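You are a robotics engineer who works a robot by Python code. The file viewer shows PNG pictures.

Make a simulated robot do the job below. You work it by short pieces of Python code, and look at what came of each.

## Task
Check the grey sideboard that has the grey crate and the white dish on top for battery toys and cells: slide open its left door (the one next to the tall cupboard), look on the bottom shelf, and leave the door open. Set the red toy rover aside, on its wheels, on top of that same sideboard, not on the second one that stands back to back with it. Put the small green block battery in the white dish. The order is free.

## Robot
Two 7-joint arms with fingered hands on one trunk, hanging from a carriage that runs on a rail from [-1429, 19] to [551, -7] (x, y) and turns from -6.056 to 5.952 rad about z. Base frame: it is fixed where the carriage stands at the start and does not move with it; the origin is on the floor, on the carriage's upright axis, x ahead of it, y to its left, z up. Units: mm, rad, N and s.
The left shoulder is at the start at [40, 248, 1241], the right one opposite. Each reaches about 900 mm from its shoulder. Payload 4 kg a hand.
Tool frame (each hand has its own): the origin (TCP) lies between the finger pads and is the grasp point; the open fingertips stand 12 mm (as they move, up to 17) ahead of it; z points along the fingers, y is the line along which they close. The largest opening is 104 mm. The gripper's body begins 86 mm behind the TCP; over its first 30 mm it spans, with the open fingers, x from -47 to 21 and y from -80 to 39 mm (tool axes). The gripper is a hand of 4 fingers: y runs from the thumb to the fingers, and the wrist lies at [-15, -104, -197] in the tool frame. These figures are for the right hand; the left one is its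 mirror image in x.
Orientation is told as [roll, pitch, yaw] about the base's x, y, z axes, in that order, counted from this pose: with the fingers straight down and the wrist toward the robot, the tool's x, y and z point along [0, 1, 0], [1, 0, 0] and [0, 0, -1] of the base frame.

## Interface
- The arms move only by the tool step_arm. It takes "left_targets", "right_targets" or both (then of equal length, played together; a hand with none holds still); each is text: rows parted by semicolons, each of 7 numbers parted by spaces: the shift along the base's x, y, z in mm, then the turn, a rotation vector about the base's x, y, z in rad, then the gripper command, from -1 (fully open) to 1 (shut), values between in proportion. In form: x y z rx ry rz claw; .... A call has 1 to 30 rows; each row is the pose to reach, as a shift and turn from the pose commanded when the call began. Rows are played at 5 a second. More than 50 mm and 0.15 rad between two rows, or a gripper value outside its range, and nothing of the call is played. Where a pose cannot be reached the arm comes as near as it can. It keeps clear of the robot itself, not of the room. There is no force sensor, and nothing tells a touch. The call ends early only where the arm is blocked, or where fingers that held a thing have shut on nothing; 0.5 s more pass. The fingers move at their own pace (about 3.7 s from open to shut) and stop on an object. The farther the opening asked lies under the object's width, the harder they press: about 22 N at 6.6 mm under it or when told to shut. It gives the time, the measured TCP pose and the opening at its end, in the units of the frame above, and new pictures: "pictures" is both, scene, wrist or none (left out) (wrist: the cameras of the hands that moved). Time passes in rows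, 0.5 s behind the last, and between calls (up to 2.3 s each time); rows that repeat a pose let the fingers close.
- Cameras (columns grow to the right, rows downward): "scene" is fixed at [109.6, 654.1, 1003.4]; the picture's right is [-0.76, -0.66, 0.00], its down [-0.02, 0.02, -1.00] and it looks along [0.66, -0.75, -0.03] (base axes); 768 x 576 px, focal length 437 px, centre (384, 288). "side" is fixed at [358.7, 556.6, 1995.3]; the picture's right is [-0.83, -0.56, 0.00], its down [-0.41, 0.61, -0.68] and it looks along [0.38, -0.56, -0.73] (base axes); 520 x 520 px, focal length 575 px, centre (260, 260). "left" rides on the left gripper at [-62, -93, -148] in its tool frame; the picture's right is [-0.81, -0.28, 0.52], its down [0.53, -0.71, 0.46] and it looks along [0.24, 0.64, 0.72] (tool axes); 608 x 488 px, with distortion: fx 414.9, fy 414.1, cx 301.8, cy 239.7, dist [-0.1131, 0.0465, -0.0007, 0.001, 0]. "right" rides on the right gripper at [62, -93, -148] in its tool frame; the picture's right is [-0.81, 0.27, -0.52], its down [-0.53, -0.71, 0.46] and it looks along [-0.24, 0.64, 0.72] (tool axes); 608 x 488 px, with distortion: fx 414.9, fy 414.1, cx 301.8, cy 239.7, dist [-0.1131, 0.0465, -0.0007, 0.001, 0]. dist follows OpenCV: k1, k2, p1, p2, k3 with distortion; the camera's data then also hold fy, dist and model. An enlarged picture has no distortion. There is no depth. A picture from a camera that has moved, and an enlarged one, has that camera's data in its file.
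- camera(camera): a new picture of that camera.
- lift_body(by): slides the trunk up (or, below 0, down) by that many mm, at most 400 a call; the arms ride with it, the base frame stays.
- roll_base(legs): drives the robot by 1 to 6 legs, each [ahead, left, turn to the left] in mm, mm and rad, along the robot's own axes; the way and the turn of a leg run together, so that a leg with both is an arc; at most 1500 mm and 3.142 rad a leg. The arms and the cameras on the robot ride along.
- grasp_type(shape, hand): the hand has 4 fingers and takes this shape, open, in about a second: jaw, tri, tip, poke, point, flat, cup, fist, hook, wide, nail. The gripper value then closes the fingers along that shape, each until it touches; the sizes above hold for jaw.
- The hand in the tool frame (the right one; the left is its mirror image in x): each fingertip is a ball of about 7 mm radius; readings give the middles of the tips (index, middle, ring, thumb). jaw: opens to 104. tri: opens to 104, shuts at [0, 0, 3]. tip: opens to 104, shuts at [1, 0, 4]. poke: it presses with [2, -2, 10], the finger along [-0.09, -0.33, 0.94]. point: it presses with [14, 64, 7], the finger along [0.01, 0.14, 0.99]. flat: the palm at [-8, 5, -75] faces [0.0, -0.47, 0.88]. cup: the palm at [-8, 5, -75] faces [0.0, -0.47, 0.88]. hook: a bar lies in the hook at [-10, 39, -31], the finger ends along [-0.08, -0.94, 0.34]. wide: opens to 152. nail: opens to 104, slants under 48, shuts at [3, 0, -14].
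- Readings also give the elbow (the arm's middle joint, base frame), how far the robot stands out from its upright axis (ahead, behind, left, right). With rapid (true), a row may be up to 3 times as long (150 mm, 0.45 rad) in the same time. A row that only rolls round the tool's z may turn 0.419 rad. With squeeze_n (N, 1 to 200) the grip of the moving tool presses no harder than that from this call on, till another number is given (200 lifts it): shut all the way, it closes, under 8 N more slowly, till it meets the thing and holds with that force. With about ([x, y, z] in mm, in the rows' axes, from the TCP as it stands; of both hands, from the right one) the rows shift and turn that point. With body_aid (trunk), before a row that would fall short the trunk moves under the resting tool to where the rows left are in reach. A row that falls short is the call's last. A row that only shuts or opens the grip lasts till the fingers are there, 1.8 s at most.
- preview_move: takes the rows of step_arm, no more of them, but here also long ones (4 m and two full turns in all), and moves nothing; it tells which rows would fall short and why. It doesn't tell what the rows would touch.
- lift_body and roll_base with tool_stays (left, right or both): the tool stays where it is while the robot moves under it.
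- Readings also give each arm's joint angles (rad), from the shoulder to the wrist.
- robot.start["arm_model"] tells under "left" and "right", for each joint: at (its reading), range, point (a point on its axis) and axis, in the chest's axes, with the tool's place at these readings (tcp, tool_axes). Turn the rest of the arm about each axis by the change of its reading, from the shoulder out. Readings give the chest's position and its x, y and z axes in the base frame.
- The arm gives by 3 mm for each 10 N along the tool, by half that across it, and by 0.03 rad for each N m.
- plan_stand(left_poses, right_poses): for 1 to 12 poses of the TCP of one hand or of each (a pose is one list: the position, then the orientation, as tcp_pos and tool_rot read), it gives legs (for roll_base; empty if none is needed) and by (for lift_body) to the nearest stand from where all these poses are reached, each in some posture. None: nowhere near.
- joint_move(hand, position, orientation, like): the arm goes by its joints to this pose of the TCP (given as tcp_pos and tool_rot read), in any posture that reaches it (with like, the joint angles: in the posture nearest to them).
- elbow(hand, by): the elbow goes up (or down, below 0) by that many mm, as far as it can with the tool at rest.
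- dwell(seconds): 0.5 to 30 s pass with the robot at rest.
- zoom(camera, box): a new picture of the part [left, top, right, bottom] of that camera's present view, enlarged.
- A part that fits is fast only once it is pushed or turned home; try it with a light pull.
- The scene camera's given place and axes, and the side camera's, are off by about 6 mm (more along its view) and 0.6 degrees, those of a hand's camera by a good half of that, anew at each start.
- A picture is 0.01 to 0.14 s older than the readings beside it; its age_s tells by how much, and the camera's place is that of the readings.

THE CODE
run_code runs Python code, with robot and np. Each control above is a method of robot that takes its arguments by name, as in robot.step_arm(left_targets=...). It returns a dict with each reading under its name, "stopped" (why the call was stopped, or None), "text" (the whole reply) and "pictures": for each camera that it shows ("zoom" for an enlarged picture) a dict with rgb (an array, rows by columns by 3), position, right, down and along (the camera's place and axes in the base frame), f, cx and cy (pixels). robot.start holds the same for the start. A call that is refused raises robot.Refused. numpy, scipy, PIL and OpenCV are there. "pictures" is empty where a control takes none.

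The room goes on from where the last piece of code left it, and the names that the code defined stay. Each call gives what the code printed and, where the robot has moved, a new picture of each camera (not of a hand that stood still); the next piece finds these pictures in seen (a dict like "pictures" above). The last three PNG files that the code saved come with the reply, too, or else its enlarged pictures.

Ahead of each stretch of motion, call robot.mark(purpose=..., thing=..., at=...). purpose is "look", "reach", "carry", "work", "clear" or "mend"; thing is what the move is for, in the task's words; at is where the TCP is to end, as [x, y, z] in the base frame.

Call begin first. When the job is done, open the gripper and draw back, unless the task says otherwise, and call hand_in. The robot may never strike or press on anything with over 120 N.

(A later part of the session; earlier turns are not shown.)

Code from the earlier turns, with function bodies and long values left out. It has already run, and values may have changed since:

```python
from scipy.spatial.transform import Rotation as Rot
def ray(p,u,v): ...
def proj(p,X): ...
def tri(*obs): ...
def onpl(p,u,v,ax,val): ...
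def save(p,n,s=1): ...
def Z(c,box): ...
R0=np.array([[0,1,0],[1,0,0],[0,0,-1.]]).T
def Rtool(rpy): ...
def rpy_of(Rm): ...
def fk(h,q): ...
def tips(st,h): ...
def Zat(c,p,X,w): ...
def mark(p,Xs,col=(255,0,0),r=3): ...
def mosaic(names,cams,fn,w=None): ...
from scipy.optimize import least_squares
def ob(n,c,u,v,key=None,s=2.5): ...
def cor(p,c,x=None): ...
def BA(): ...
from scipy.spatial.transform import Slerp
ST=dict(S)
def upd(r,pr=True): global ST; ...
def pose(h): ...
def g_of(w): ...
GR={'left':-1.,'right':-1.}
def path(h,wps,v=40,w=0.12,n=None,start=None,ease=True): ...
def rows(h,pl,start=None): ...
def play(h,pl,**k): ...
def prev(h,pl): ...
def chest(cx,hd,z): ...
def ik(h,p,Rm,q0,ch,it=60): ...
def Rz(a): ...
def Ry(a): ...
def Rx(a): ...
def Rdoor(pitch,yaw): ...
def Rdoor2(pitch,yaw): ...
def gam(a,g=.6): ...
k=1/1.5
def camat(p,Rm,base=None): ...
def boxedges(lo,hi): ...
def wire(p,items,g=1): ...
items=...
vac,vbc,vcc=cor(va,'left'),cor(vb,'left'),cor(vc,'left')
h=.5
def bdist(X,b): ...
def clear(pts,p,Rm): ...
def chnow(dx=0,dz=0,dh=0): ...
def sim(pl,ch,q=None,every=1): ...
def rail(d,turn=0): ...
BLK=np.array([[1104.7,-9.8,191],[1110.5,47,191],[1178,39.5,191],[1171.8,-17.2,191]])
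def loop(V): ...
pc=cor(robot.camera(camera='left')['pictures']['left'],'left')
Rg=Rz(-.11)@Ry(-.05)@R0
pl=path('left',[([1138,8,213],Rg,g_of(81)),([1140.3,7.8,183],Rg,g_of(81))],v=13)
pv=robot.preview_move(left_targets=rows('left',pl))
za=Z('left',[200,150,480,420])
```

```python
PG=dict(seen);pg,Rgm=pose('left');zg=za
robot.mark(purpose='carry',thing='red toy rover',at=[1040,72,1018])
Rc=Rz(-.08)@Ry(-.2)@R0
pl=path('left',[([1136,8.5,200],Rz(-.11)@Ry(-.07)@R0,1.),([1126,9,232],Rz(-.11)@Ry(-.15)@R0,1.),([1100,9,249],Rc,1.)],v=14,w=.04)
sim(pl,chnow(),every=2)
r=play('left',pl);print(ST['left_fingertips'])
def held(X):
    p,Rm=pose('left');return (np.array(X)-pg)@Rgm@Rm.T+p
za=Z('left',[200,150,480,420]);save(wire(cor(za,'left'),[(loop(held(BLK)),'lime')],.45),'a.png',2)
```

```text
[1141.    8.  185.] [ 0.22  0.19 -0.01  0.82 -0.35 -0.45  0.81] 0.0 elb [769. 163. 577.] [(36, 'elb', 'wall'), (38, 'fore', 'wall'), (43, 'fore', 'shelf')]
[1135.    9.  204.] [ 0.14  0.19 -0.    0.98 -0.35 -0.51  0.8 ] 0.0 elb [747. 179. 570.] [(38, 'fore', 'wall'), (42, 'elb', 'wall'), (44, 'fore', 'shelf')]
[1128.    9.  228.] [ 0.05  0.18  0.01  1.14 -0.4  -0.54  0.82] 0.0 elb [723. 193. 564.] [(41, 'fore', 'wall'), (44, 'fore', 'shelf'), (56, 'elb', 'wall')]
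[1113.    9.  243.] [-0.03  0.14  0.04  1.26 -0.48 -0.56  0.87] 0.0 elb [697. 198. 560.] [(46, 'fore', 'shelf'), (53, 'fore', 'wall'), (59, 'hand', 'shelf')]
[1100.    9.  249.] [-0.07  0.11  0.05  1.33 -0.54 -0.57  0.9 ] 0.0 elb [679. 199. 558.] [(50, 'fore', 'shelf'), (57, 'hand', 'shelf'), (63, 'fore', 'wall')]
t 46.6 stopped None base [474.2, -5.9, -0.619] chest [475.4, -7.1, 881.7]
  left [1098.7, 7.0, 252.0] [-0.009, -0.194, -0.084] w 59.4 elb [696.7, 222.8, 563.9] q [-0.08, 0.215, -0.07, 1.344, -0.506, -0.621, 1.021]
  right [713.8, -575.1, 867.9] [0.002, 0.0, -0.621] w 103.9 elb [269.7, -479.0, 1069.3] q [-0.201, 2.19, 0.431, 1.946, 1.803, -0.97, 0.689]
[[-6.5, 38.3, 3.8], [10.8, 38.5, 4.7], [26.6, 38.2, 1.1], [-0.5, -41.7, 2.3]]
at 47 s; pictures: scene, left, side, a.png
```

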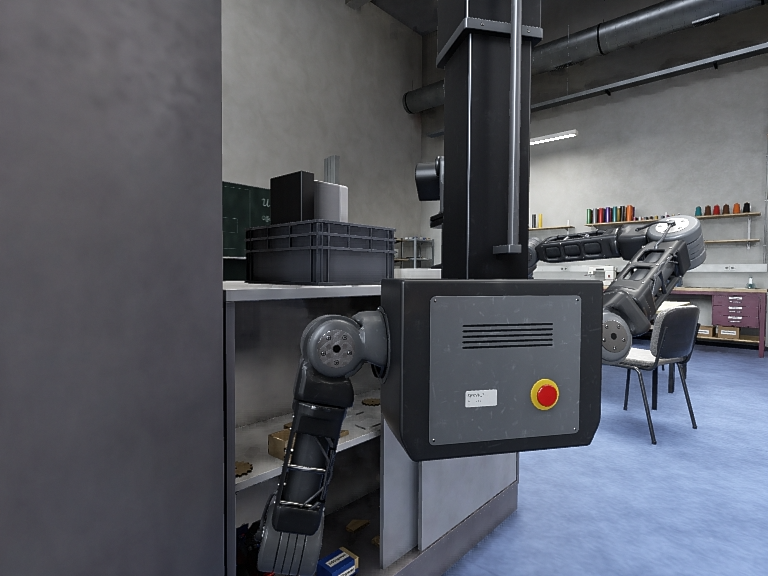

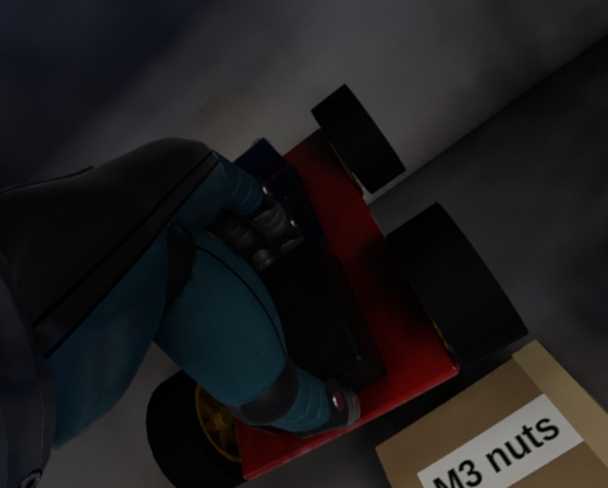

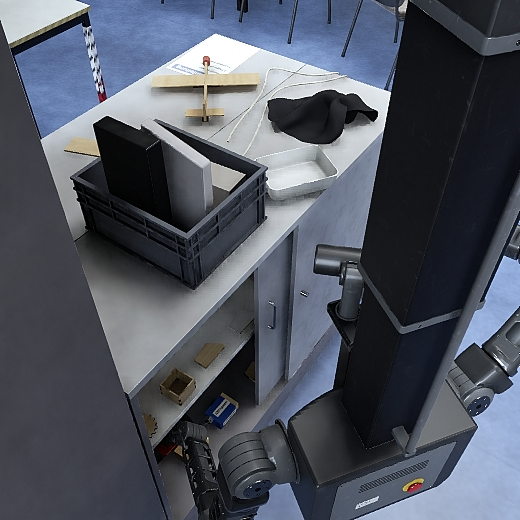

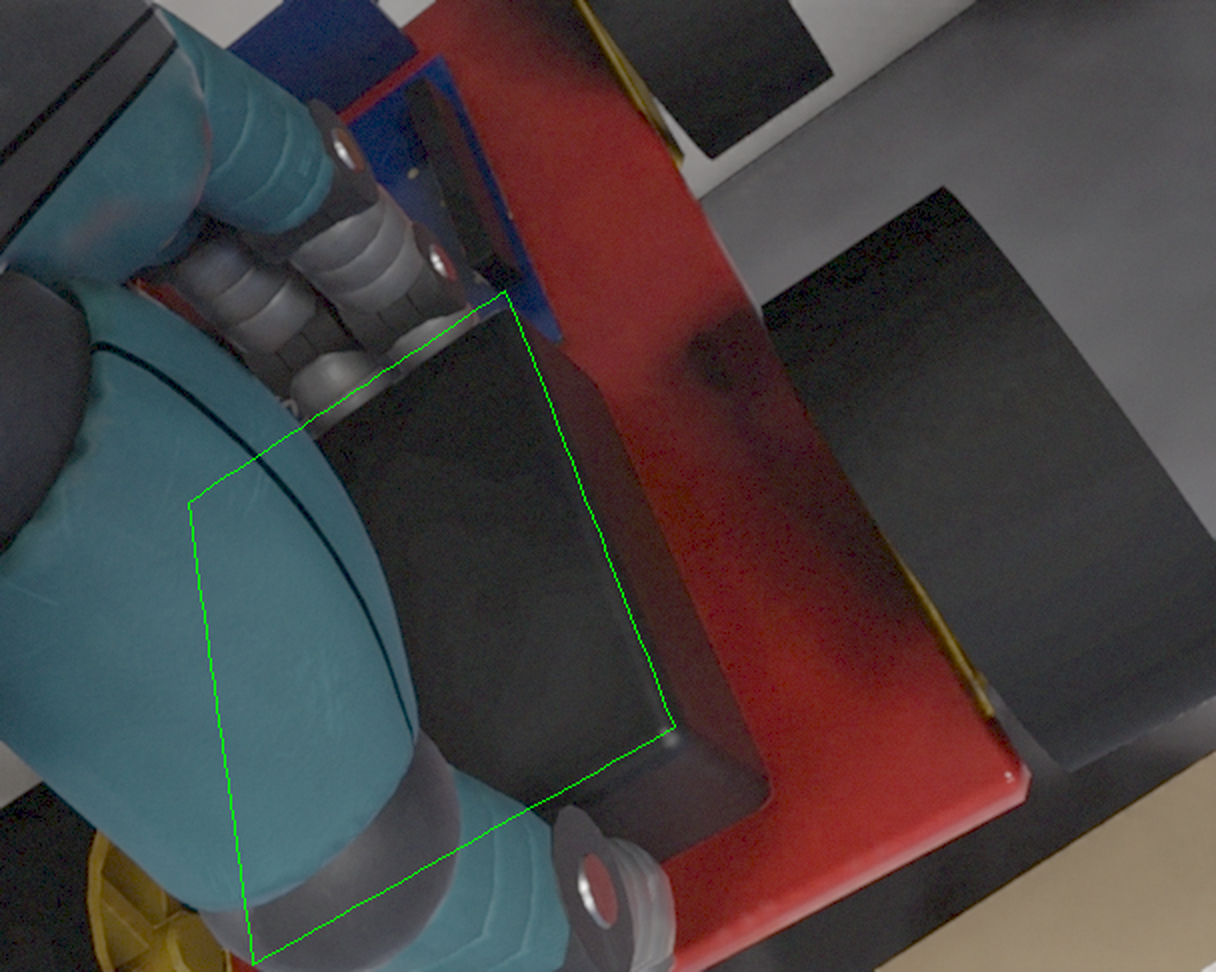

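```python
r=upd(robot.roll_base(legs=[rail(-370)]))
if r['stopped'] is None and pose('left')[0][0]<745 and r['left_gripper_width']>50:
    PO=robot.camera(camera='left')['pictures']['left']
    r=upd(robot.lift_body(by=400))
    Rp=Rz(-.013)@Ry(-.05)@R0
    plA=path('left',[([718,35,880],Rz(-.05)@Ry(-.25)@R0,1.),([730,58,1045],Rz(-.03)@Ry(-.25)@R0,1.),([850,71,1072],Rz(-.013)@Ry(-.2)@R0,1.),([1032,71,1052],Rp,1.)],v=34)
    sim(plA,chnow(),every=3);print(len(plA));prev('left',plA+[(np.array([1035,71,1018]),Rp,1.)])
za=Z('left',[200,150,480,420]);save(wire(cor(za,'left'),[(loop(held(BLK)),'lime')],.7),'a.png',1)
```

```text
t 49.6 stopped None base [103.1, 1.9, -0.606] chest [99.7, -2.0, 881.7]
  left [722.2, 22.6, 251.9] [-0.004, -0.205, -0.07] w 59.4 elb [309.9, 230.3, 564.1] q [-0.084, 0.209, -0.066, 1.342, -0.534, -0.614, 1.033]
  right [346.4, -568.3, 868.4] [0.001, -0.001, -0.605] w 103.9 elb [-99.8, -479.5, 1070.4] q [-0.202, 2.19, 0.431, 1.946, 1.803, -0.97, 0.689]
t 55.1 stopped None base [103.0, 1.9, -0.606] chest [99.0, -0.9, 1282.4]
  left [720.7, 21.7, 651.4] [-0.004, -0.205, -0.07] w 59.4 elb [312.3, 232.2, 963.0] q [-0.082, 0.211, -0.072, 1.339, -0.536, -0.613, 1.042]
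  right [344.3, -567.5, 1267.4] [0.001, -0.001, -0.605] w 103.9 elb [-98.6, -479.4, 1471.2] q [-0.202, 2.19, 0.429, 1.95, 1.801, -0.969, 0.691]
[720.  22. 663.] [-0.1   0.22 -0.07  1.39 -0.51 -0.65  1.02] 0.0 elb [311. 237. 964.] [(204, 'knuck', 'wall'), (217, 'knuck', 'cupboard'), (242, 'knuck', 'top')]
[718.  26. 754.] [-0.18  0.29 -0.06  1.73 -0.37 -0.87  0.9 ] 0.0 elb [302. 270. 970.] [(182, 'knuck', 'top'), (204, 'knuck', 'wall'), (216, 'knuck', 'cupboard')]
[718.  33. 853.] [-0.2   0.35 -0.01  2.01 -0.26 -1.1   0.8 ] 0.0 elb [309. 289. 977.] [(152, 'knuck', 'top'), (202, 'knuck', 'wall'), (206, 'hand', 'top')]
[720.  44. 963.] [-0.12  0.41  0.07  2.23 -0.12 -1.38  0.68] 0.0 elb [343. 292. 984.] [(166, 'knuck', 'top'), (204, 'knuck', 'cupboard'), (207, 'knuck', 'wall')]
[ 731.   59. 1047.] [ 0.04  0.47  0.14  2.3   0.   -1.61  0.59] 0.0 elb [391. 281. 996.] [(186, 'knuck', 'cupboard'), (206, 'knuck', 'top'), (232, 'knuck', 'crate')]
[ 829.   70. 1071.] [ 0.31  0.54  0.15  1.97  0.12 -1.57  0.5 ] 0.0 elb [ 463.  256. 1028.] [(116, 'knuck', 'cupboard'), (147, 'hand', 'cupboard'), (158, 'knuck', 'crate')]
[ 929.   71. 1070.] [ 0.62  0.56  0.06  1.51  0.16 -1.45  0.4 ] 0.0 elb [ 523.  221. 1077.] [(97, 'hand', 'cupboard'), (106, 'knuck', 'cupboard'), (114, 'knuck', 'crate')]
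[1020.   71. 1055.] [ 1.    0.53 -0.05  0.87  0.16 -1.23  0.27] 0.0 elb [ 574.  173. 1157.] [(80, 'cam', 'crate'), (82, 'fore', 'cupboard'), (92, 'hand', 'cupboard')]
[1032.   71. 1052.] [ 1.08  0.52 -0.06  0.74  0.15 -1.17  0.25] 0.0 elb [ 580.  164. 1175.] [(73, 'cam', 'crate'), (80, 'fore', 'cupboard'), (93, 'hand', 'cupboard')]
23
every row is in reach
left fingertips at the last pose, as now bent (base frame): [[1074.0, 65.0, 1016.0], [1075.0, 82.0, 1016.0], [1075.0, 98.0, 1019.0], [996.0, 72.0, 1013.0]]
at 55 s; pictures: scene, right, left, side, a.png
```

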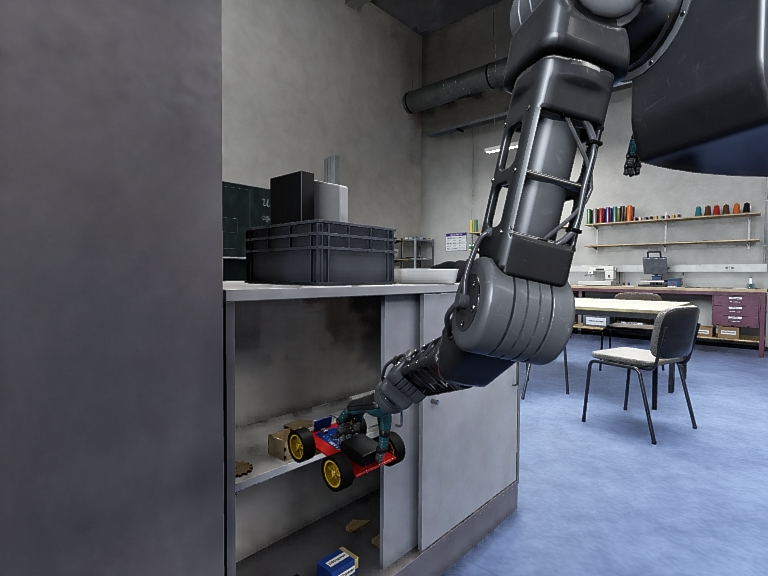

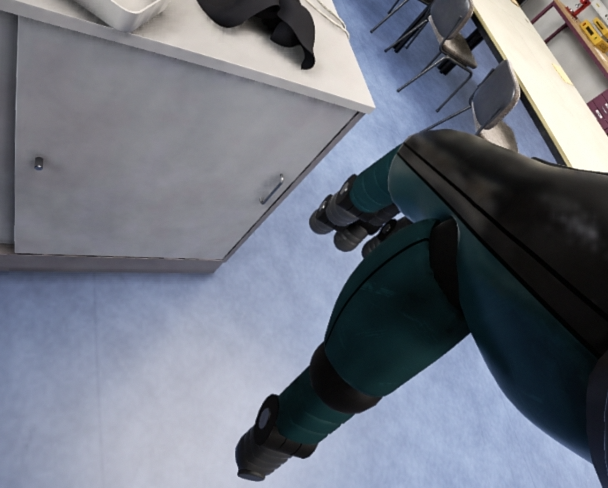

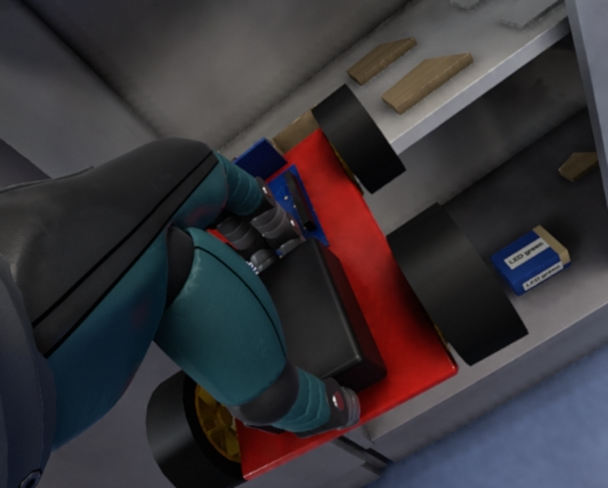

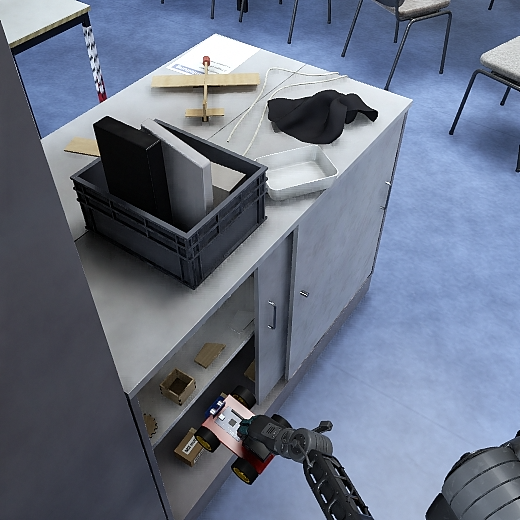

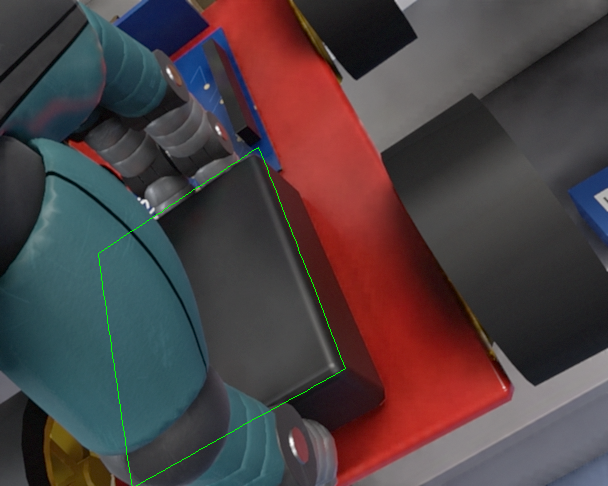

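```python
r=play('left',plA)
zb=Z('scene',[215,215,343,311]);zc=Z('side',[70,240,220,390])
def wheels():
    c=np.array([1190.2,9.4,164.5]);ex=np.array([np.cos(-.11),np.sin(-.11),0]);ey=np.array([-ex[1],ex[0],0]);E=[]
    for a in(-58,58):
        for b in(-82,82):
            E+=loop(held([c+a*ex+b*ey+32.5*(np.cos(t)*ex+np.sin(t)*np.array([0,0,1])) for t in np.linspace(0,2*np.pi,16,endpoint=False)]))
    return E
save(wire(cor(zb,'scene'),[(wheels(),'lime')],.7),'b.png');save(wire(cor(zc,'side'),[(wheels(),'lime')],.7),'c.png',1.5);save(gam(PO['rgb']),'a.png')
```

```text
t 60.6 stopped None base [103.0, 1.9, -0.606] chest [98.1, -2.0, 1281.6]
  left [1033.3, 71.0, 1052.1] [0.0, -0.049, -0.016] w 62.9 elb [581.8, 158.3, 1177.6] q [1.086, 0.518, -0.047, 0.723, 0.134, -1.166, 0.234]
  right [344.1, -567.6, 1267.9] [0.001, -0.001, -0.605] w 103.9 elb [-98.6, -479.4, 1471.2] q [-0.201, 2.19, 0.431, 1.948, 1.803, -0.97, 0.689]
at 61 s; pictures: scene, left, side, b.png, c.png, a.png
```

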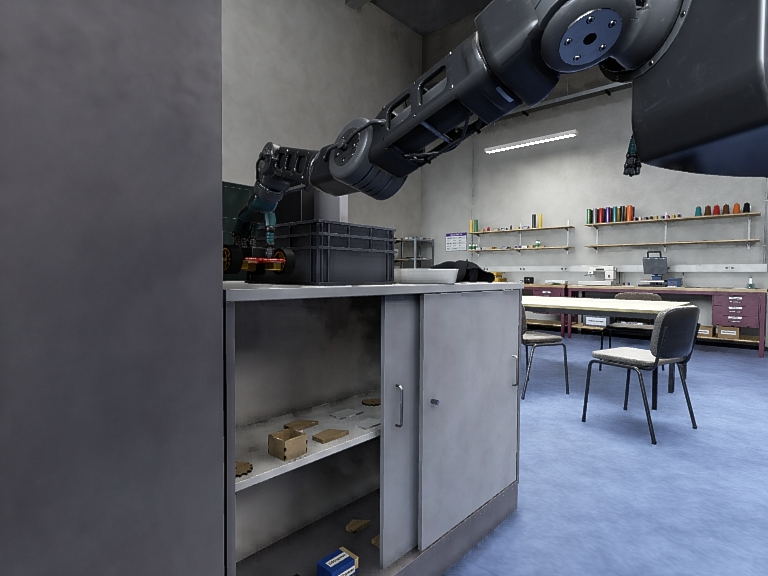

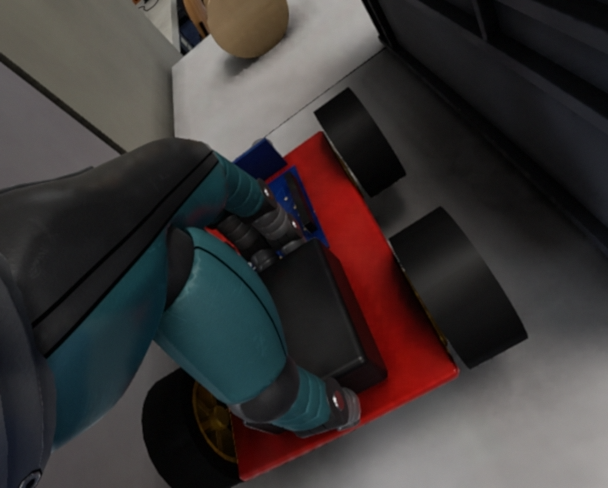

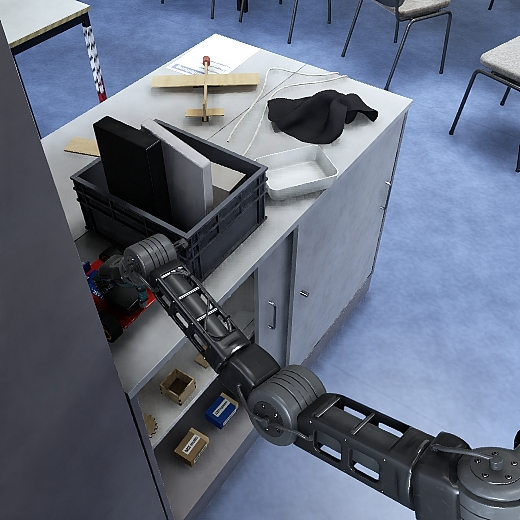

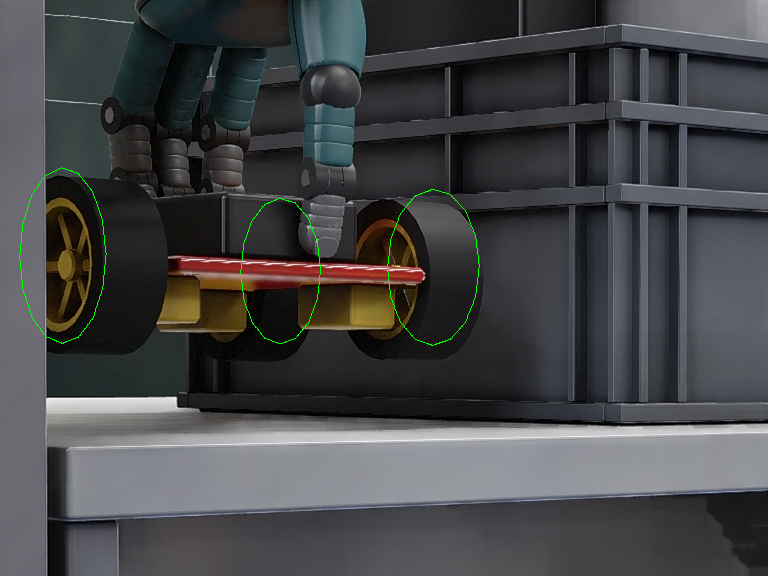

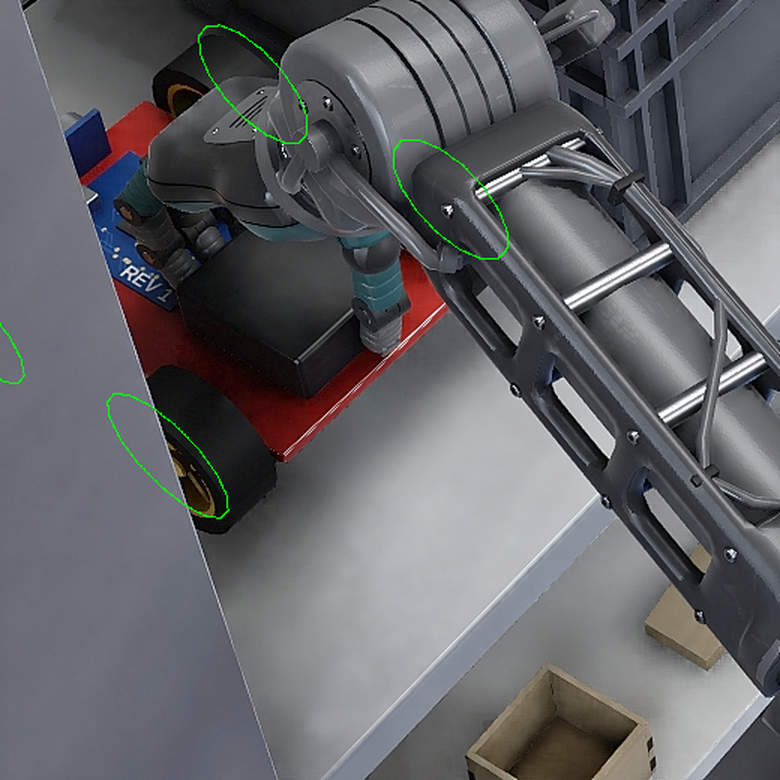

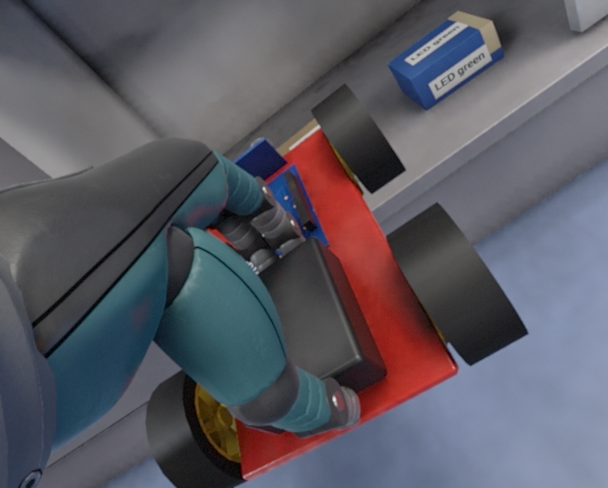

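```python
zbc=cor(zb,'scene')
for n,u,v,y in[('near left',70,353,160),('near right',430,360,-4),('far right',275,360,-4)]: print(n,onpl(zbc,u,v,1,y))
print('top edge',onpl(zbc,66,447,1,219.4),onpl(zbc,400,440,0,908),'crate foot',onpl(zbc,620,423,1,-68),onpl(zbc,205,412,1,-68))
print(proj(zbc,tips(ST,'left')))
```

```text
near left [1017.716  160.     999.514]
near right [1022.474   -4.     997.435]
far right [1137.602   -4.     996.605]
top edge [912.135 219.4   969.092] [908.     92.141 969.006] crate foot [976.502 -68.    971.224] [1300.066  -68.     969.316]
[[220.841 229.79 ]
 [182.224 230.295]
 [144.417 215.103]
 [317.156 230.011]]
at 61 s; pictures: none, as the robot has not moved
```

```python
Rp2=Rx(-.011)@Rz(-.013)@Ry(-.056)@R0
pl=path('left',[([1034,71,1022.3],Rp2,1.)],v=8)
r=play('left',pl)
zb0=Z('scene',[215,215,343,311])
robot.mark(purpose='clear',thing='red toy rover',at=[800,90,1080])
r=play('left',[(*pose('left'),g_of(82))])
zb=Z('scene',[215,215,343,311]);save(gam(np.hstack([zb0['rgb'],zb['rgb']]),.7),'b.png')
```

```text
t 62.1 stopped None base [103.0, 1.9, -0.606] chest [98.2, -2.0, 1281.6]
  left [1034.6, 71.9, 1022.4] [-0.011, -0.055, -0.005] w 62.9 elb [576.7, 162.1, 1167.5] q [1.049, 0.511, -0.038, 0.695, 0.136, -1.103, 0.25]
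  right [343.9, -567.9, 1267.4] [0.001, -0.001, -0.605] w 103.9 elb [-98.6, -479.4, 1471.2] q [-0.201, 2.19, 0.431, 1.948, 1.803, -0.97, 0.689]
t 64.2 stopped None base [103.0, 1.9, -0.606] chest [98.6, -1.9, 1281.6]
  left [1032.2, 73.0, 1021.0] [-0.01, -0.061, -0.007] w 83.6 elb [576.4, 164.4, 1162.5] q [1.028, 0.513, -0.035, 0.724, 0.136, -1.107, 0.255]
  right [344.3, -567.8, 1267.4] [0.001, -0.001, -0.605] w 103.9 elb [-98.6, -479.4, 1471.2] q [-0.201, 2.19, 0.431, 1.948, 1.803, -0.97, 0.689]
at 64 s; pictures: scene, left, side, b.png
```

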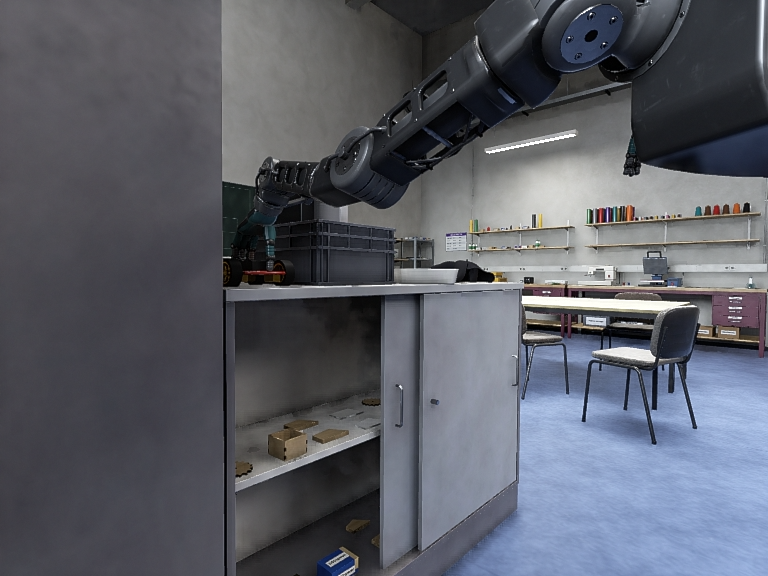

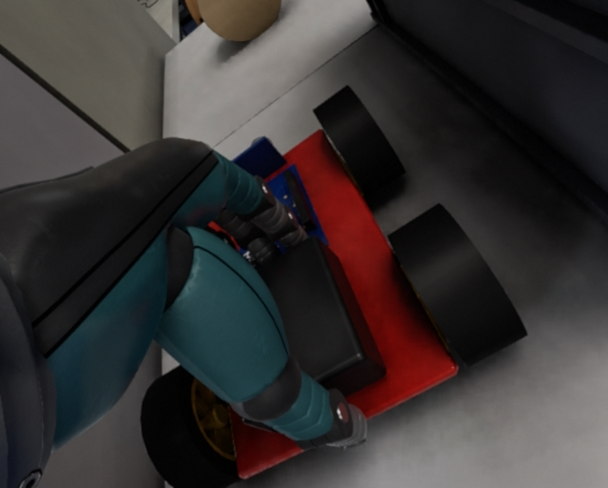

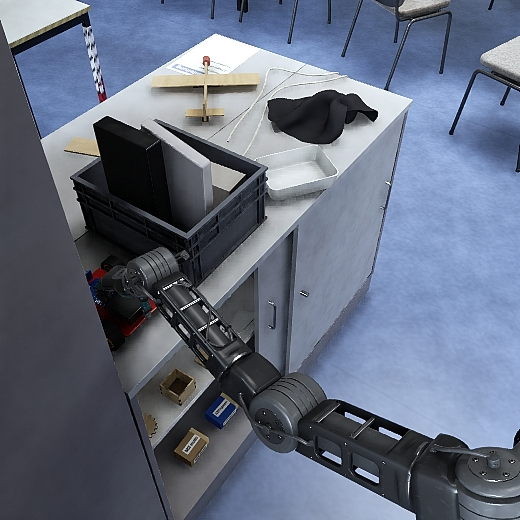

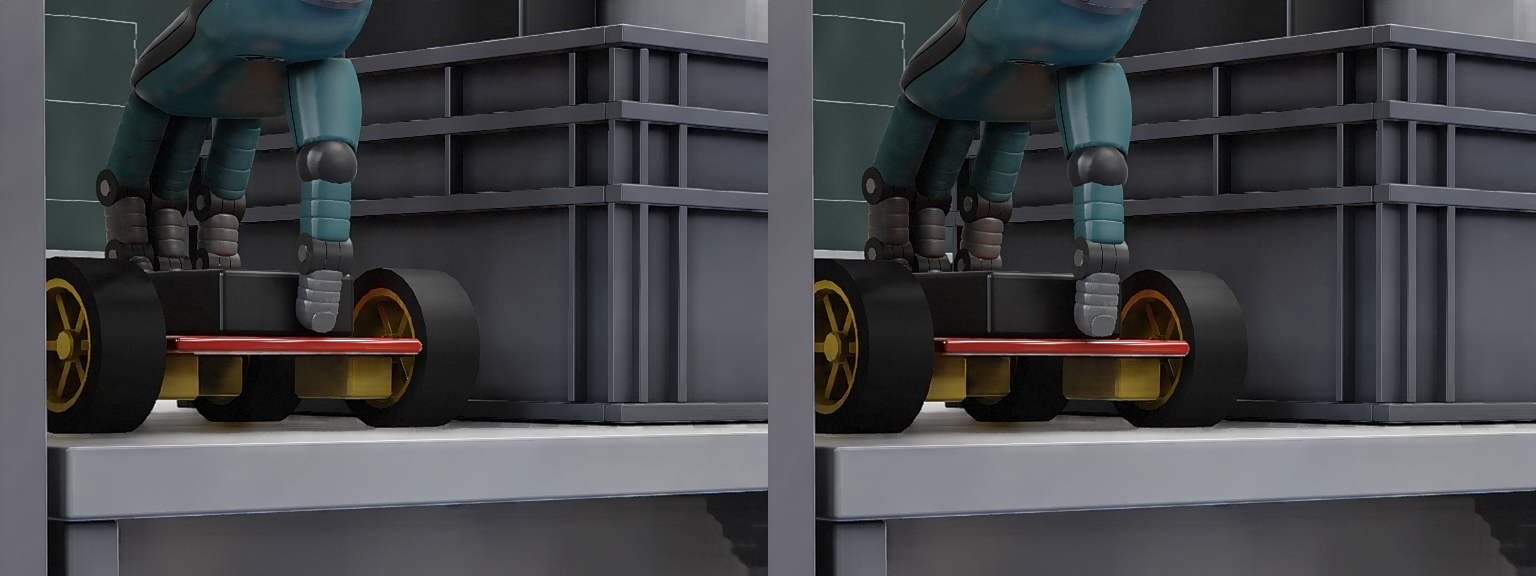

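```python
Rb=Rz(-.41)@Rx(.7)@R0;B=np.array([1034.3,159.7,163])
def mid(Ra,Rb_,s): return Slerp([0,1],Rot.from_matrix([Ra,Rb_]))(s).as_matrix()
p0,Ra=pose('left')
plB=path('left',[([1028,73,1072],Ra,None),([900,78,1078],Ry(-.15)@Ra,None),([790,88,1010],mid(Ry(-.2)@Ra,Rb,.15),g_of(90)),([635,120,640],Rb,g_of(104))],v=38)
q=sim(plB,chnow(),every=3)
sim([([1005,115,240],Rb,0),(B,Rb,0),([1010,130,230],Rb,0),([830,100,260],Rb,0)],chnow(372,-400),q)
def batE(c,yaw,z0=131.5):
    return [tuple(np.array([c[0],c[1],z0])+Rz(yaw)@np.array(x) for x in e) for e in boxedges([-13,-8.5,0],[13,8.5,45])]
save(np.hstack([wire(camat(p,Rb),items+[(batE(B,-.41),'lime')]) for p in([1005,115,240],[1012,134,240])]),'a.png')
```

```text
[1032.   73. 1038.] [ 1.04  0.52 -0.03  0.75  0.14 -1.15  0.25] 0.001 elb [ 576.  165. 1165.] [(69, 'cam', 'crate'), (78, 'fore', 'cupboard'), (89, 'hand', 'cupboard')]
[ 977.   75. 1077.] [ 0.78  0.56  0.03  1.27  0.16 -1.35  0.34] 0.0 elb [ 547.  201. 1107.] [(90, 'hand', 'cupboard'), (94, 'fore', 'cupboard'), (102, 'knuck', 'cupboard')]
[ 856.   81. 1065.] [ 0.33  0.57  0.15  1.88  0.13 -1.5   0.47] 0.0 elb [ 471.  260. 1036.] [(101, 'knuck', 'cupboard'), (125, 'hand', 'cupboard'), (148, 'knuck', 'crate')]
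[774.  90. 992.] [-0.01  0.53  0.15  2.12  0.   -1.44  0.51] 0.0 elb [ 391.  303. 1004.] [(137, 'knuck', 'top'), (141, 'knuck', 'cupboard'), (165, 'knuck', 'wall')]
[715.  99. 908.] [-0.23  0.52  0.04  2.16 -0.18 -1.35  0.54] 0.0 elb [ 336.  332. 1001.] [(154, 'knuck', 'top'), (184, 'knuck', 'wall'), (188, 'knuck', 'cupboard')]
[666. 108. 807.] [-0.35  0.49 -0.13  2.02 -0.43 -1.23  0.61] 0.0 elb [300. 341. 999.] [(204, 'knuck', 'top'), (227, 'knuck', 'wall'), (231, 'knuck', 'cupboard')]
[639. 117. 688.] [-0.3   0.41 -0.29  1.67 -0.66 -1.09  0.73] 0.0 elb [293. 314. 985.] [(255, 'knuck', 'wall'), (258, 'knuck', 'cupboard'), (283, 'knuck', 'top')]
[635. 120. 640.] [-0.23  0.37 -0.35  1.47 -0.75 -1.03  0.79] 0.0 elb [300. 292. 977.] [(259, 'knuck', 'wall'), (263, 'knuck', 'cupboard'), (312, 'hand', 'cupboard')]
[1005  115  240] [-0.23  0.37 -0.35  1.47 -0.76 -1.04  0.79] 0.0 elb [671. 288. 577.] [(76, 'fore', 'wall'), (77, 'hand', 'wall'), (86, 'fore', 'cupboard')]
[1034.  160.  163.] [-0.09  0.35 -0.36  1.05 -0.88 -0.81  1.02] 0.0 elb [703. 259. 572.] [(32, 'hand', 'wall'), (36, 'fore', 'wall'), (50, 'fore', 'cupboard')]
[1010  130  230] [-0.24  0.38 -0.33  1.43 -0.76 -0.99  0.81] 0.0 elb [672. 291. 578.] [(62, 'hand', 'wall'), (66, 'fore', 'wall'), (76, 'fore', 'cupboard')]
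[830 100 260] [-0.55  0.28 -0.48  1.74 -1.03 -1.23  0.92] 0.0 elb [570. 317. 598.] [(126, 'knuck', 'wall'), (151, 'knuck', 'cupboard'), (152, 'hand', 'wall')]
at 64 s; pictures: a.png
```

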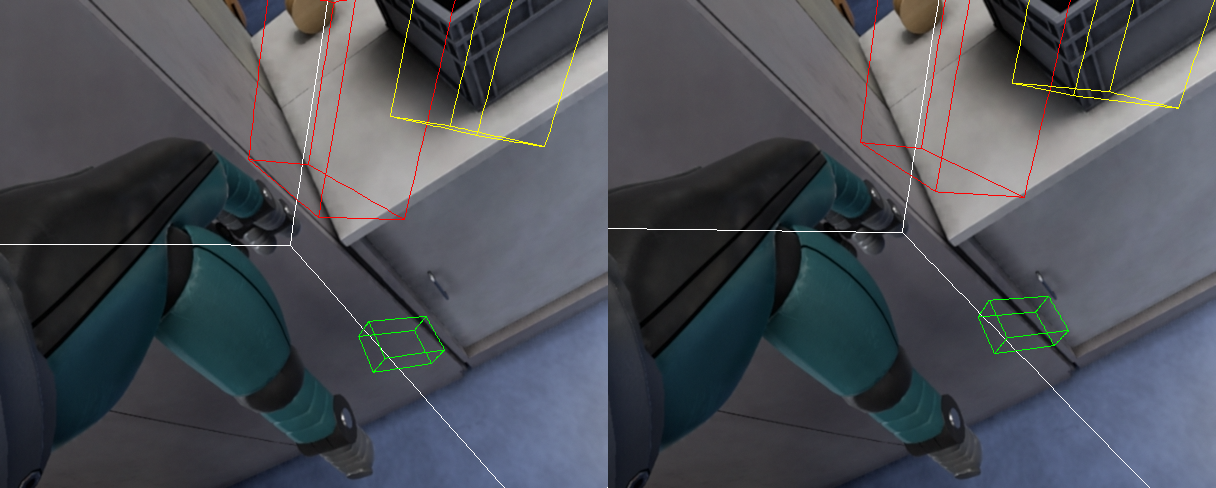

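```python
Rb=Rz(-.41)@Rx(.8)@R0
plB=path('left',[([1028,73,1072],Ra,None),([900,78,1078],Ry(-.15)@Ra,None),([790,88,1010],mid(Ry(-.2)@Ra,Rb,.15),g_of(90)),([635,112,632],Rb,g_of(104))],v=38)
robot.mark(purpose='clear',thing='red toy rover',at=[635,112,632])
r=play('left',plB)
PR={c:robot.camera(camera=c)['pictures'][c] for c in('side',)}
if r['stopped'] is None:
    robot.mark(purpose='reach',thing='small green block battery',at=[1034,160,163])
    r=upd(robot.grasp_type(shape='tip',hand='left'));GR['left']=-1.;print(ST['left_fingertips'])
    r=upd(robot.lift_body(by=-400))
    sim([(pose('left')[0]+[365,-5,0],pose('left')[1],0),(B,Rb,0)],chnow(365))
```

```text
t 68.8 stopped None base [103.0, 1.9, -0.606] chest [98.6, -1.9, 1282.0]
  left [637.0, 108.1, 633.9] [0.797, 0.004, -0.412] w 102.8 elb [315.8, 271.6, 971.4] q [-0.145, 0.354, -0.443, 1.36, -0.824, -1.117, 0.826]
  right [344.4, -567.8, 1267.4] [0.001, -0.001, -0.605] w 103.9 elb [-98.6, -479.4, 1471.2] q [-0.201, 2.19, 0.429, 1.948, 1.803, -0.969, 0.691]
t 69.7 stopped None base [103.0, 1.9, -0.606] chest [98.8, -2.6, 1282.5]
  left [636.6, 108.6, 634.2] [0.797, 0.004, -0.412] w 103.8 elb [316.6, 273.6, 972.4] q [-0.147, 0.354, -0.443, 1.363, -0.824, -1.117, 0.826]
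  right [344.4, -567.8, 1267.5] [0.001, -0.001, -0.605] w 103.9 elb [-98.6, -479.4, 1471.2] q [-0.201, 2.19, 0.429, 1.948, 1.803, -0.969, 0.691]
[[-1.6, 58.8, 1.6], [9.3, -3.8, -45.1], [24.7, -7.9, -49.9], [0.0, -59.1, 2.7]]
t 75.1 stopped None base [103.0, 1.9, -0.606] chest [99.3, -1.9, 881.1]
  left [636.8, 108.7, 234.5] [0.795, 0.004, -0.412] w 103.7 elb [316.4, 273.8, 571.7] q [-0.147, 0.356, -0.443, 1.367, -0.822, -1.119, 0.824]
  right [345.9, -568.3, 868.2] [0.001, -0.001, -0.605] w 103.9 elb [-98.7, -478.6, 1070.5] q [-0.202, 2.19, 0.433, 1.944, 1.805, -0.972, 0.688]
[1002.  104.  234.] [-0.15  0.36 -0.44  1.37 -0.82 -1.12  0.82] 0.0 elb [680. 269. 572.] [(92, 'fore', 'wall'), (96, 'hand', 'wall'), (100, 'fore', 'cupboard')]
[1034.  160.  163.] [-0.02  0.35 -0.46  0.96 -0.92 -0.89  1.07] 0.0 elb [712. 244. 571.] [(41, 'hand', 'wall'), (48, 'fore', 'wall'), (61, 'fore', 'cupboard')]
at 75 s; pictures: scene, right, left, side
```

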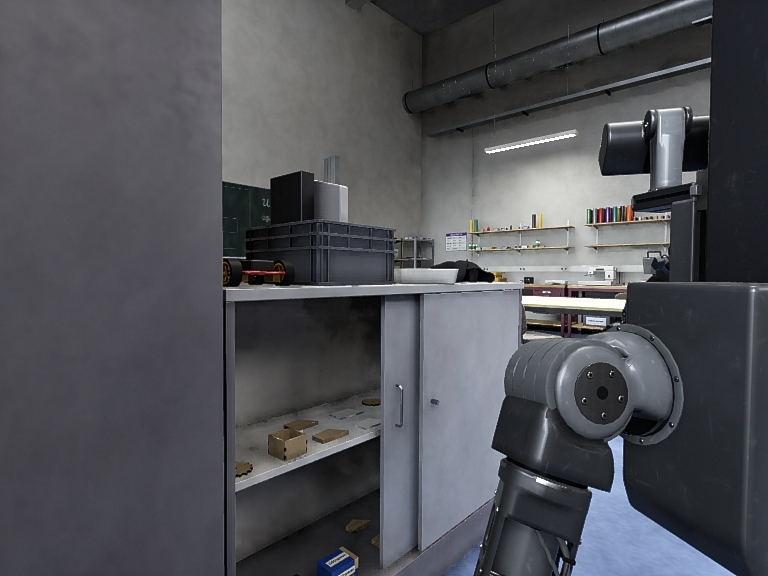

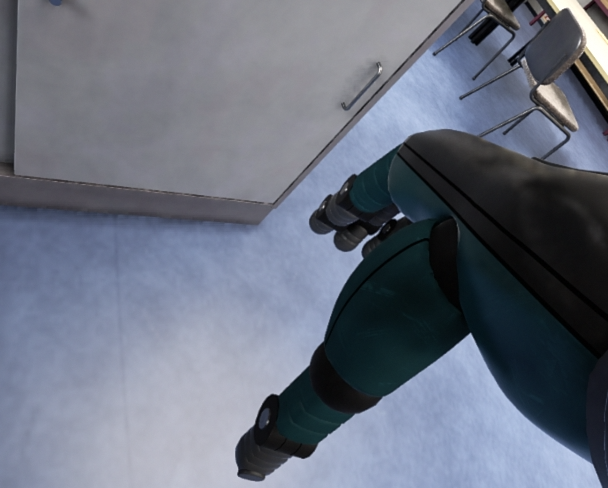

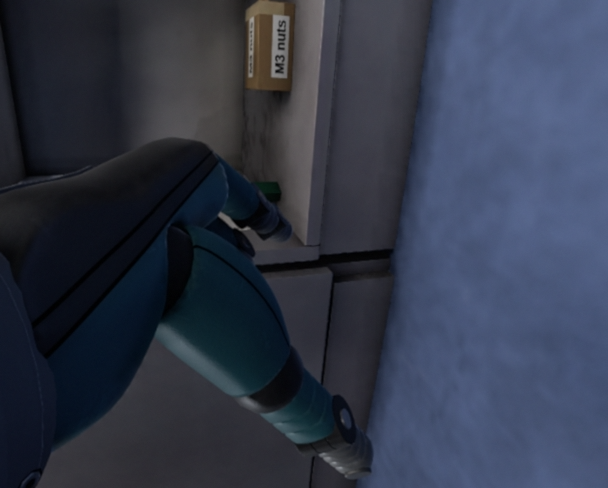

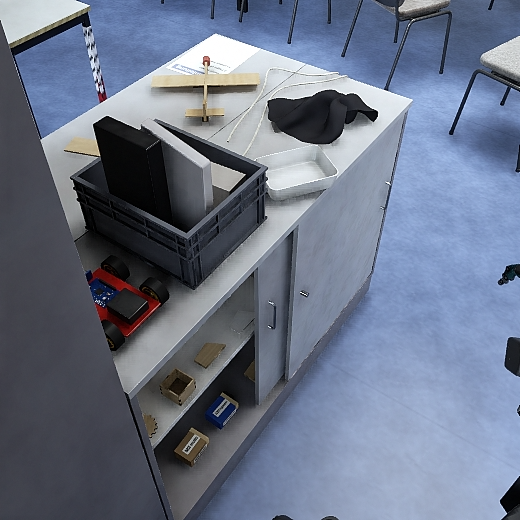

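```python
P5=dict(seen)
d1=Z('side',[245,125,345,225]);d2=Z('scene',[370,235,498,331]);w0=Z('left',[220,150,322,232])
r=upd(robot.roll_base(legs=[rail(365)]))
pc=robot.camera(camera='left')['pictures']['left']
w1=Zat('left',cor(pc,'left'),B-[0,0,8],150)
save(wire(cor(w1,'left'),[(batE(B,-.41),'red')],.5),'a.png',2);save(wire(cor(w0,'left'),[(batE(B,-.41),'red')],.5),'b.png')
```

```text
t 78.1 stopped None base [464.8, -5.3, -0.613] chest [464.7, -6.3, 882.4]
  left [1002.8, 100.5, 234.3] [0.796, 0.007, -0.418] w 103.7 elb [684.8, 265.8, 574.3] q [-0.147, 0.354, -0.443, 1.363, -0.822, -1.117, 0.824]
  right [706.0, -573.5, 867.8] [0.0, 0.0, -0.608] w 103.9 elb [263.2, -479.1, 1070.9] q [-0.202, 2.19, 0.431, 1.948, 1.803, -0.97, 0.689]
at 78 s; pictures: scene, right, left, side, a.png, b.png
```

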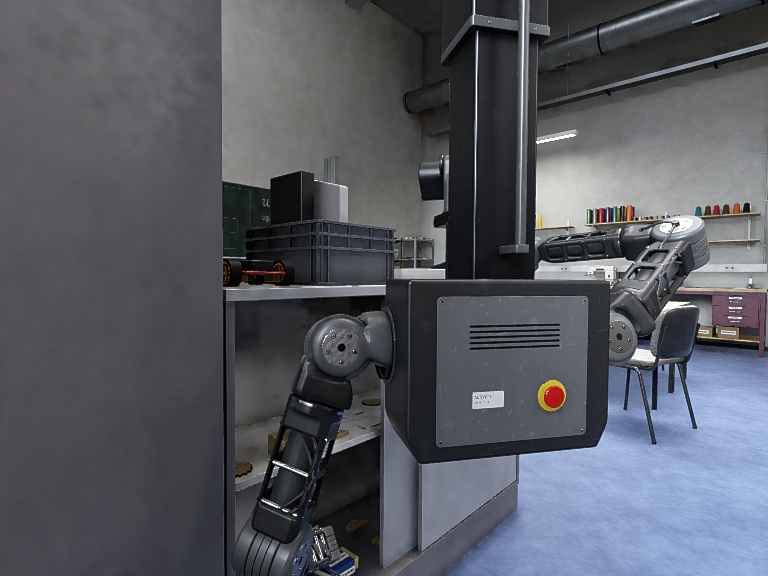

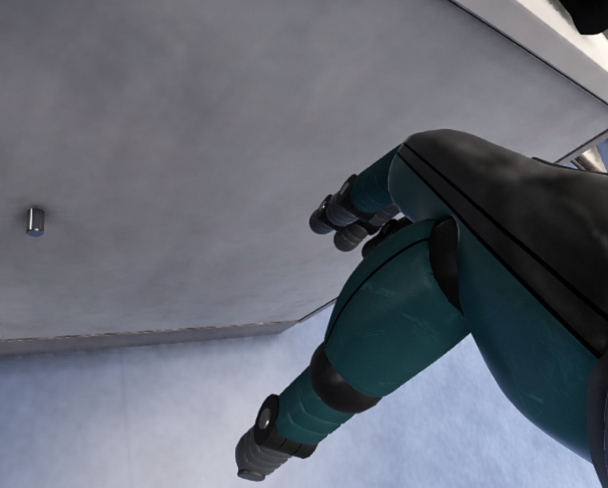

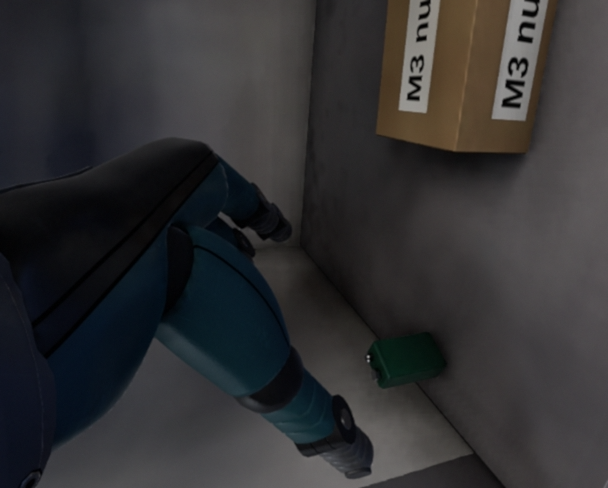

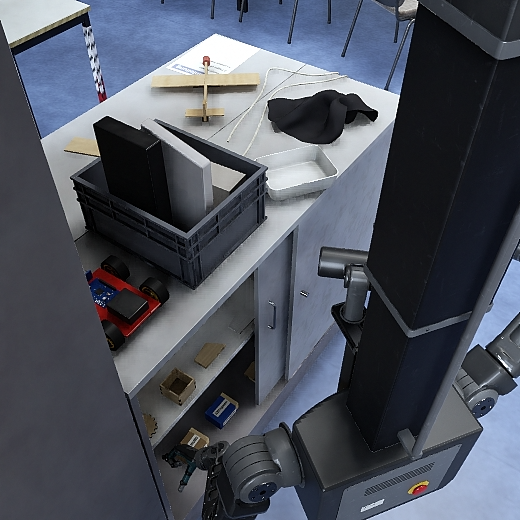

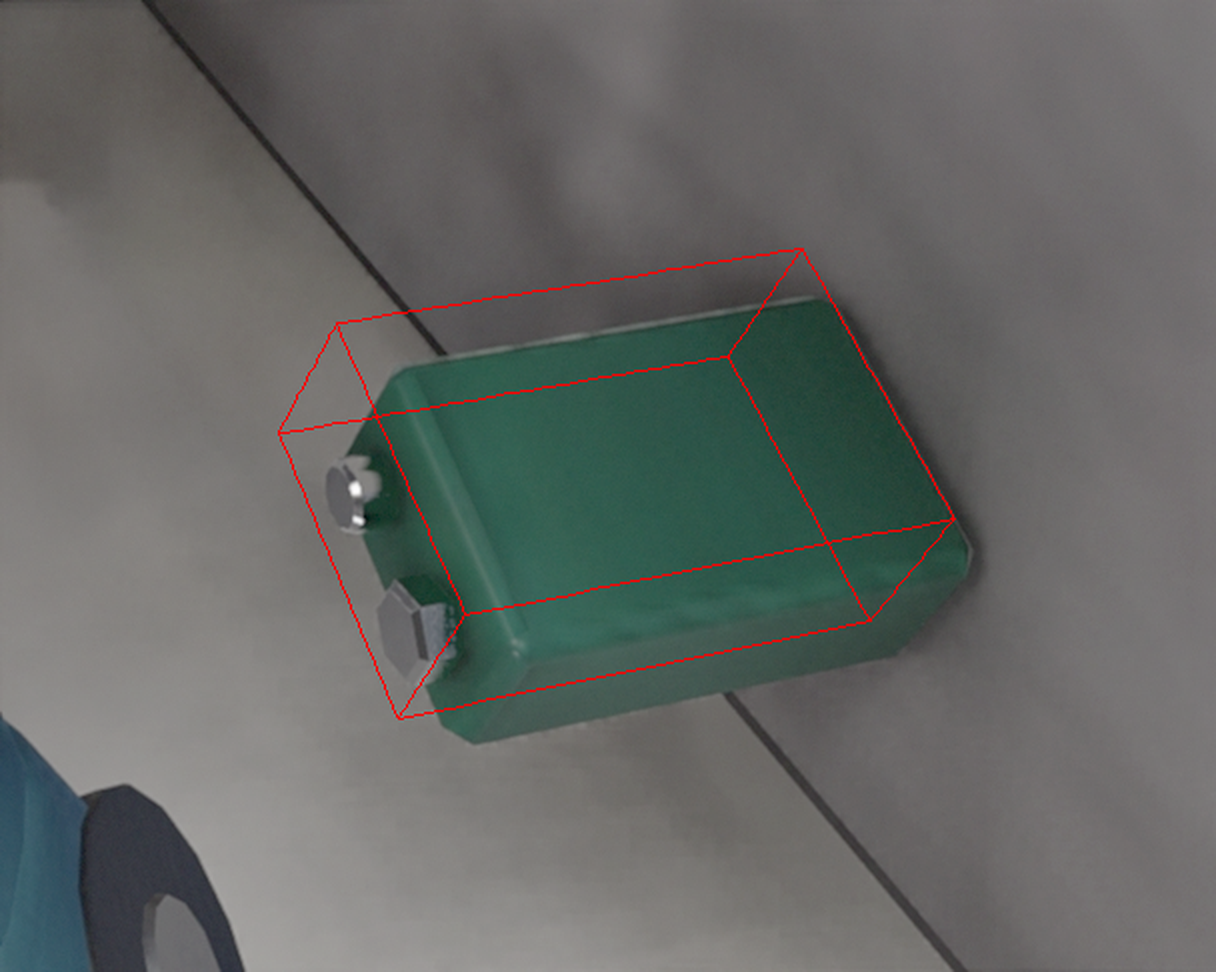

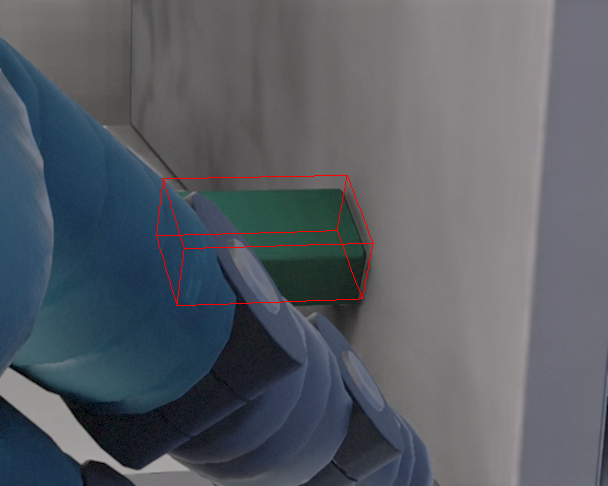

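```python
w0c,w1c=cor(w0,'left'),cor(w1,'left')
O=[(vbc,(-1,1,0),462*k,511*k),(vbc,(-1,-1,0),553*k,504*k),(vbc,(1,-1,0),604*k,350*k),(vbc,(-1,-1,1),366*k,323*k),
   (w1c,(1,-1,0),826*h,296*h),(w1c,(-1,-1,0),975*h,560*h),(w1c,(-1,1,0),897*h,656*h),(w1c,(1,-1,1),400*h,365*h),(w1c,(-1,-1,1),525*h,652*h),(w1c,(-1,1,1),457*h,748*h),(w1c,(1,1,1),335*h,472*h),
   (w0c,(1,-1,0),342,188),(w0c,(-1,-1,0),366,253),(w0c,(-1,1,0),357,302)]
def fB(x): return np.concatenate([proj(p,np.array([x[0],x[1],x[2]])+Rz(x[3])@(np.array(s)*x[4:7]))-[u,v] for p,s,u,v in O])
o=least_squares(fB,[1034,160,131,-.41,13,8.5,45]);print(o.x,np.round(o.fun,1));bx=o.x
print('wall',onpl(w1c,150*h,5*h,2,bx[2]),onpl(w1c,960*h,968*h,2,bx[2]))
save(gam(d1['rgb'],1.5),'a.png',2);save(d2,'b.png')
```

```text
[1028.501  158.789  134.418   -0.398   12.116    7.838   40.425] [-3.2 12.2 -1.5 10.6 -2.7 10.2  1.3 14.2 -5.  -0.5 -5.5 -3.6 -6.3 -3.  -4.7  0.5 -3.6 -4.6 -1.9 -3.3  0.  -1.2  0.5 -5.6  1.  -7.5  0.2 -4.1]
wall [1163.902  187.829  134.418] [1004.984  189.897  134.418]
at 78 s; pictures: a.png, b.png
```

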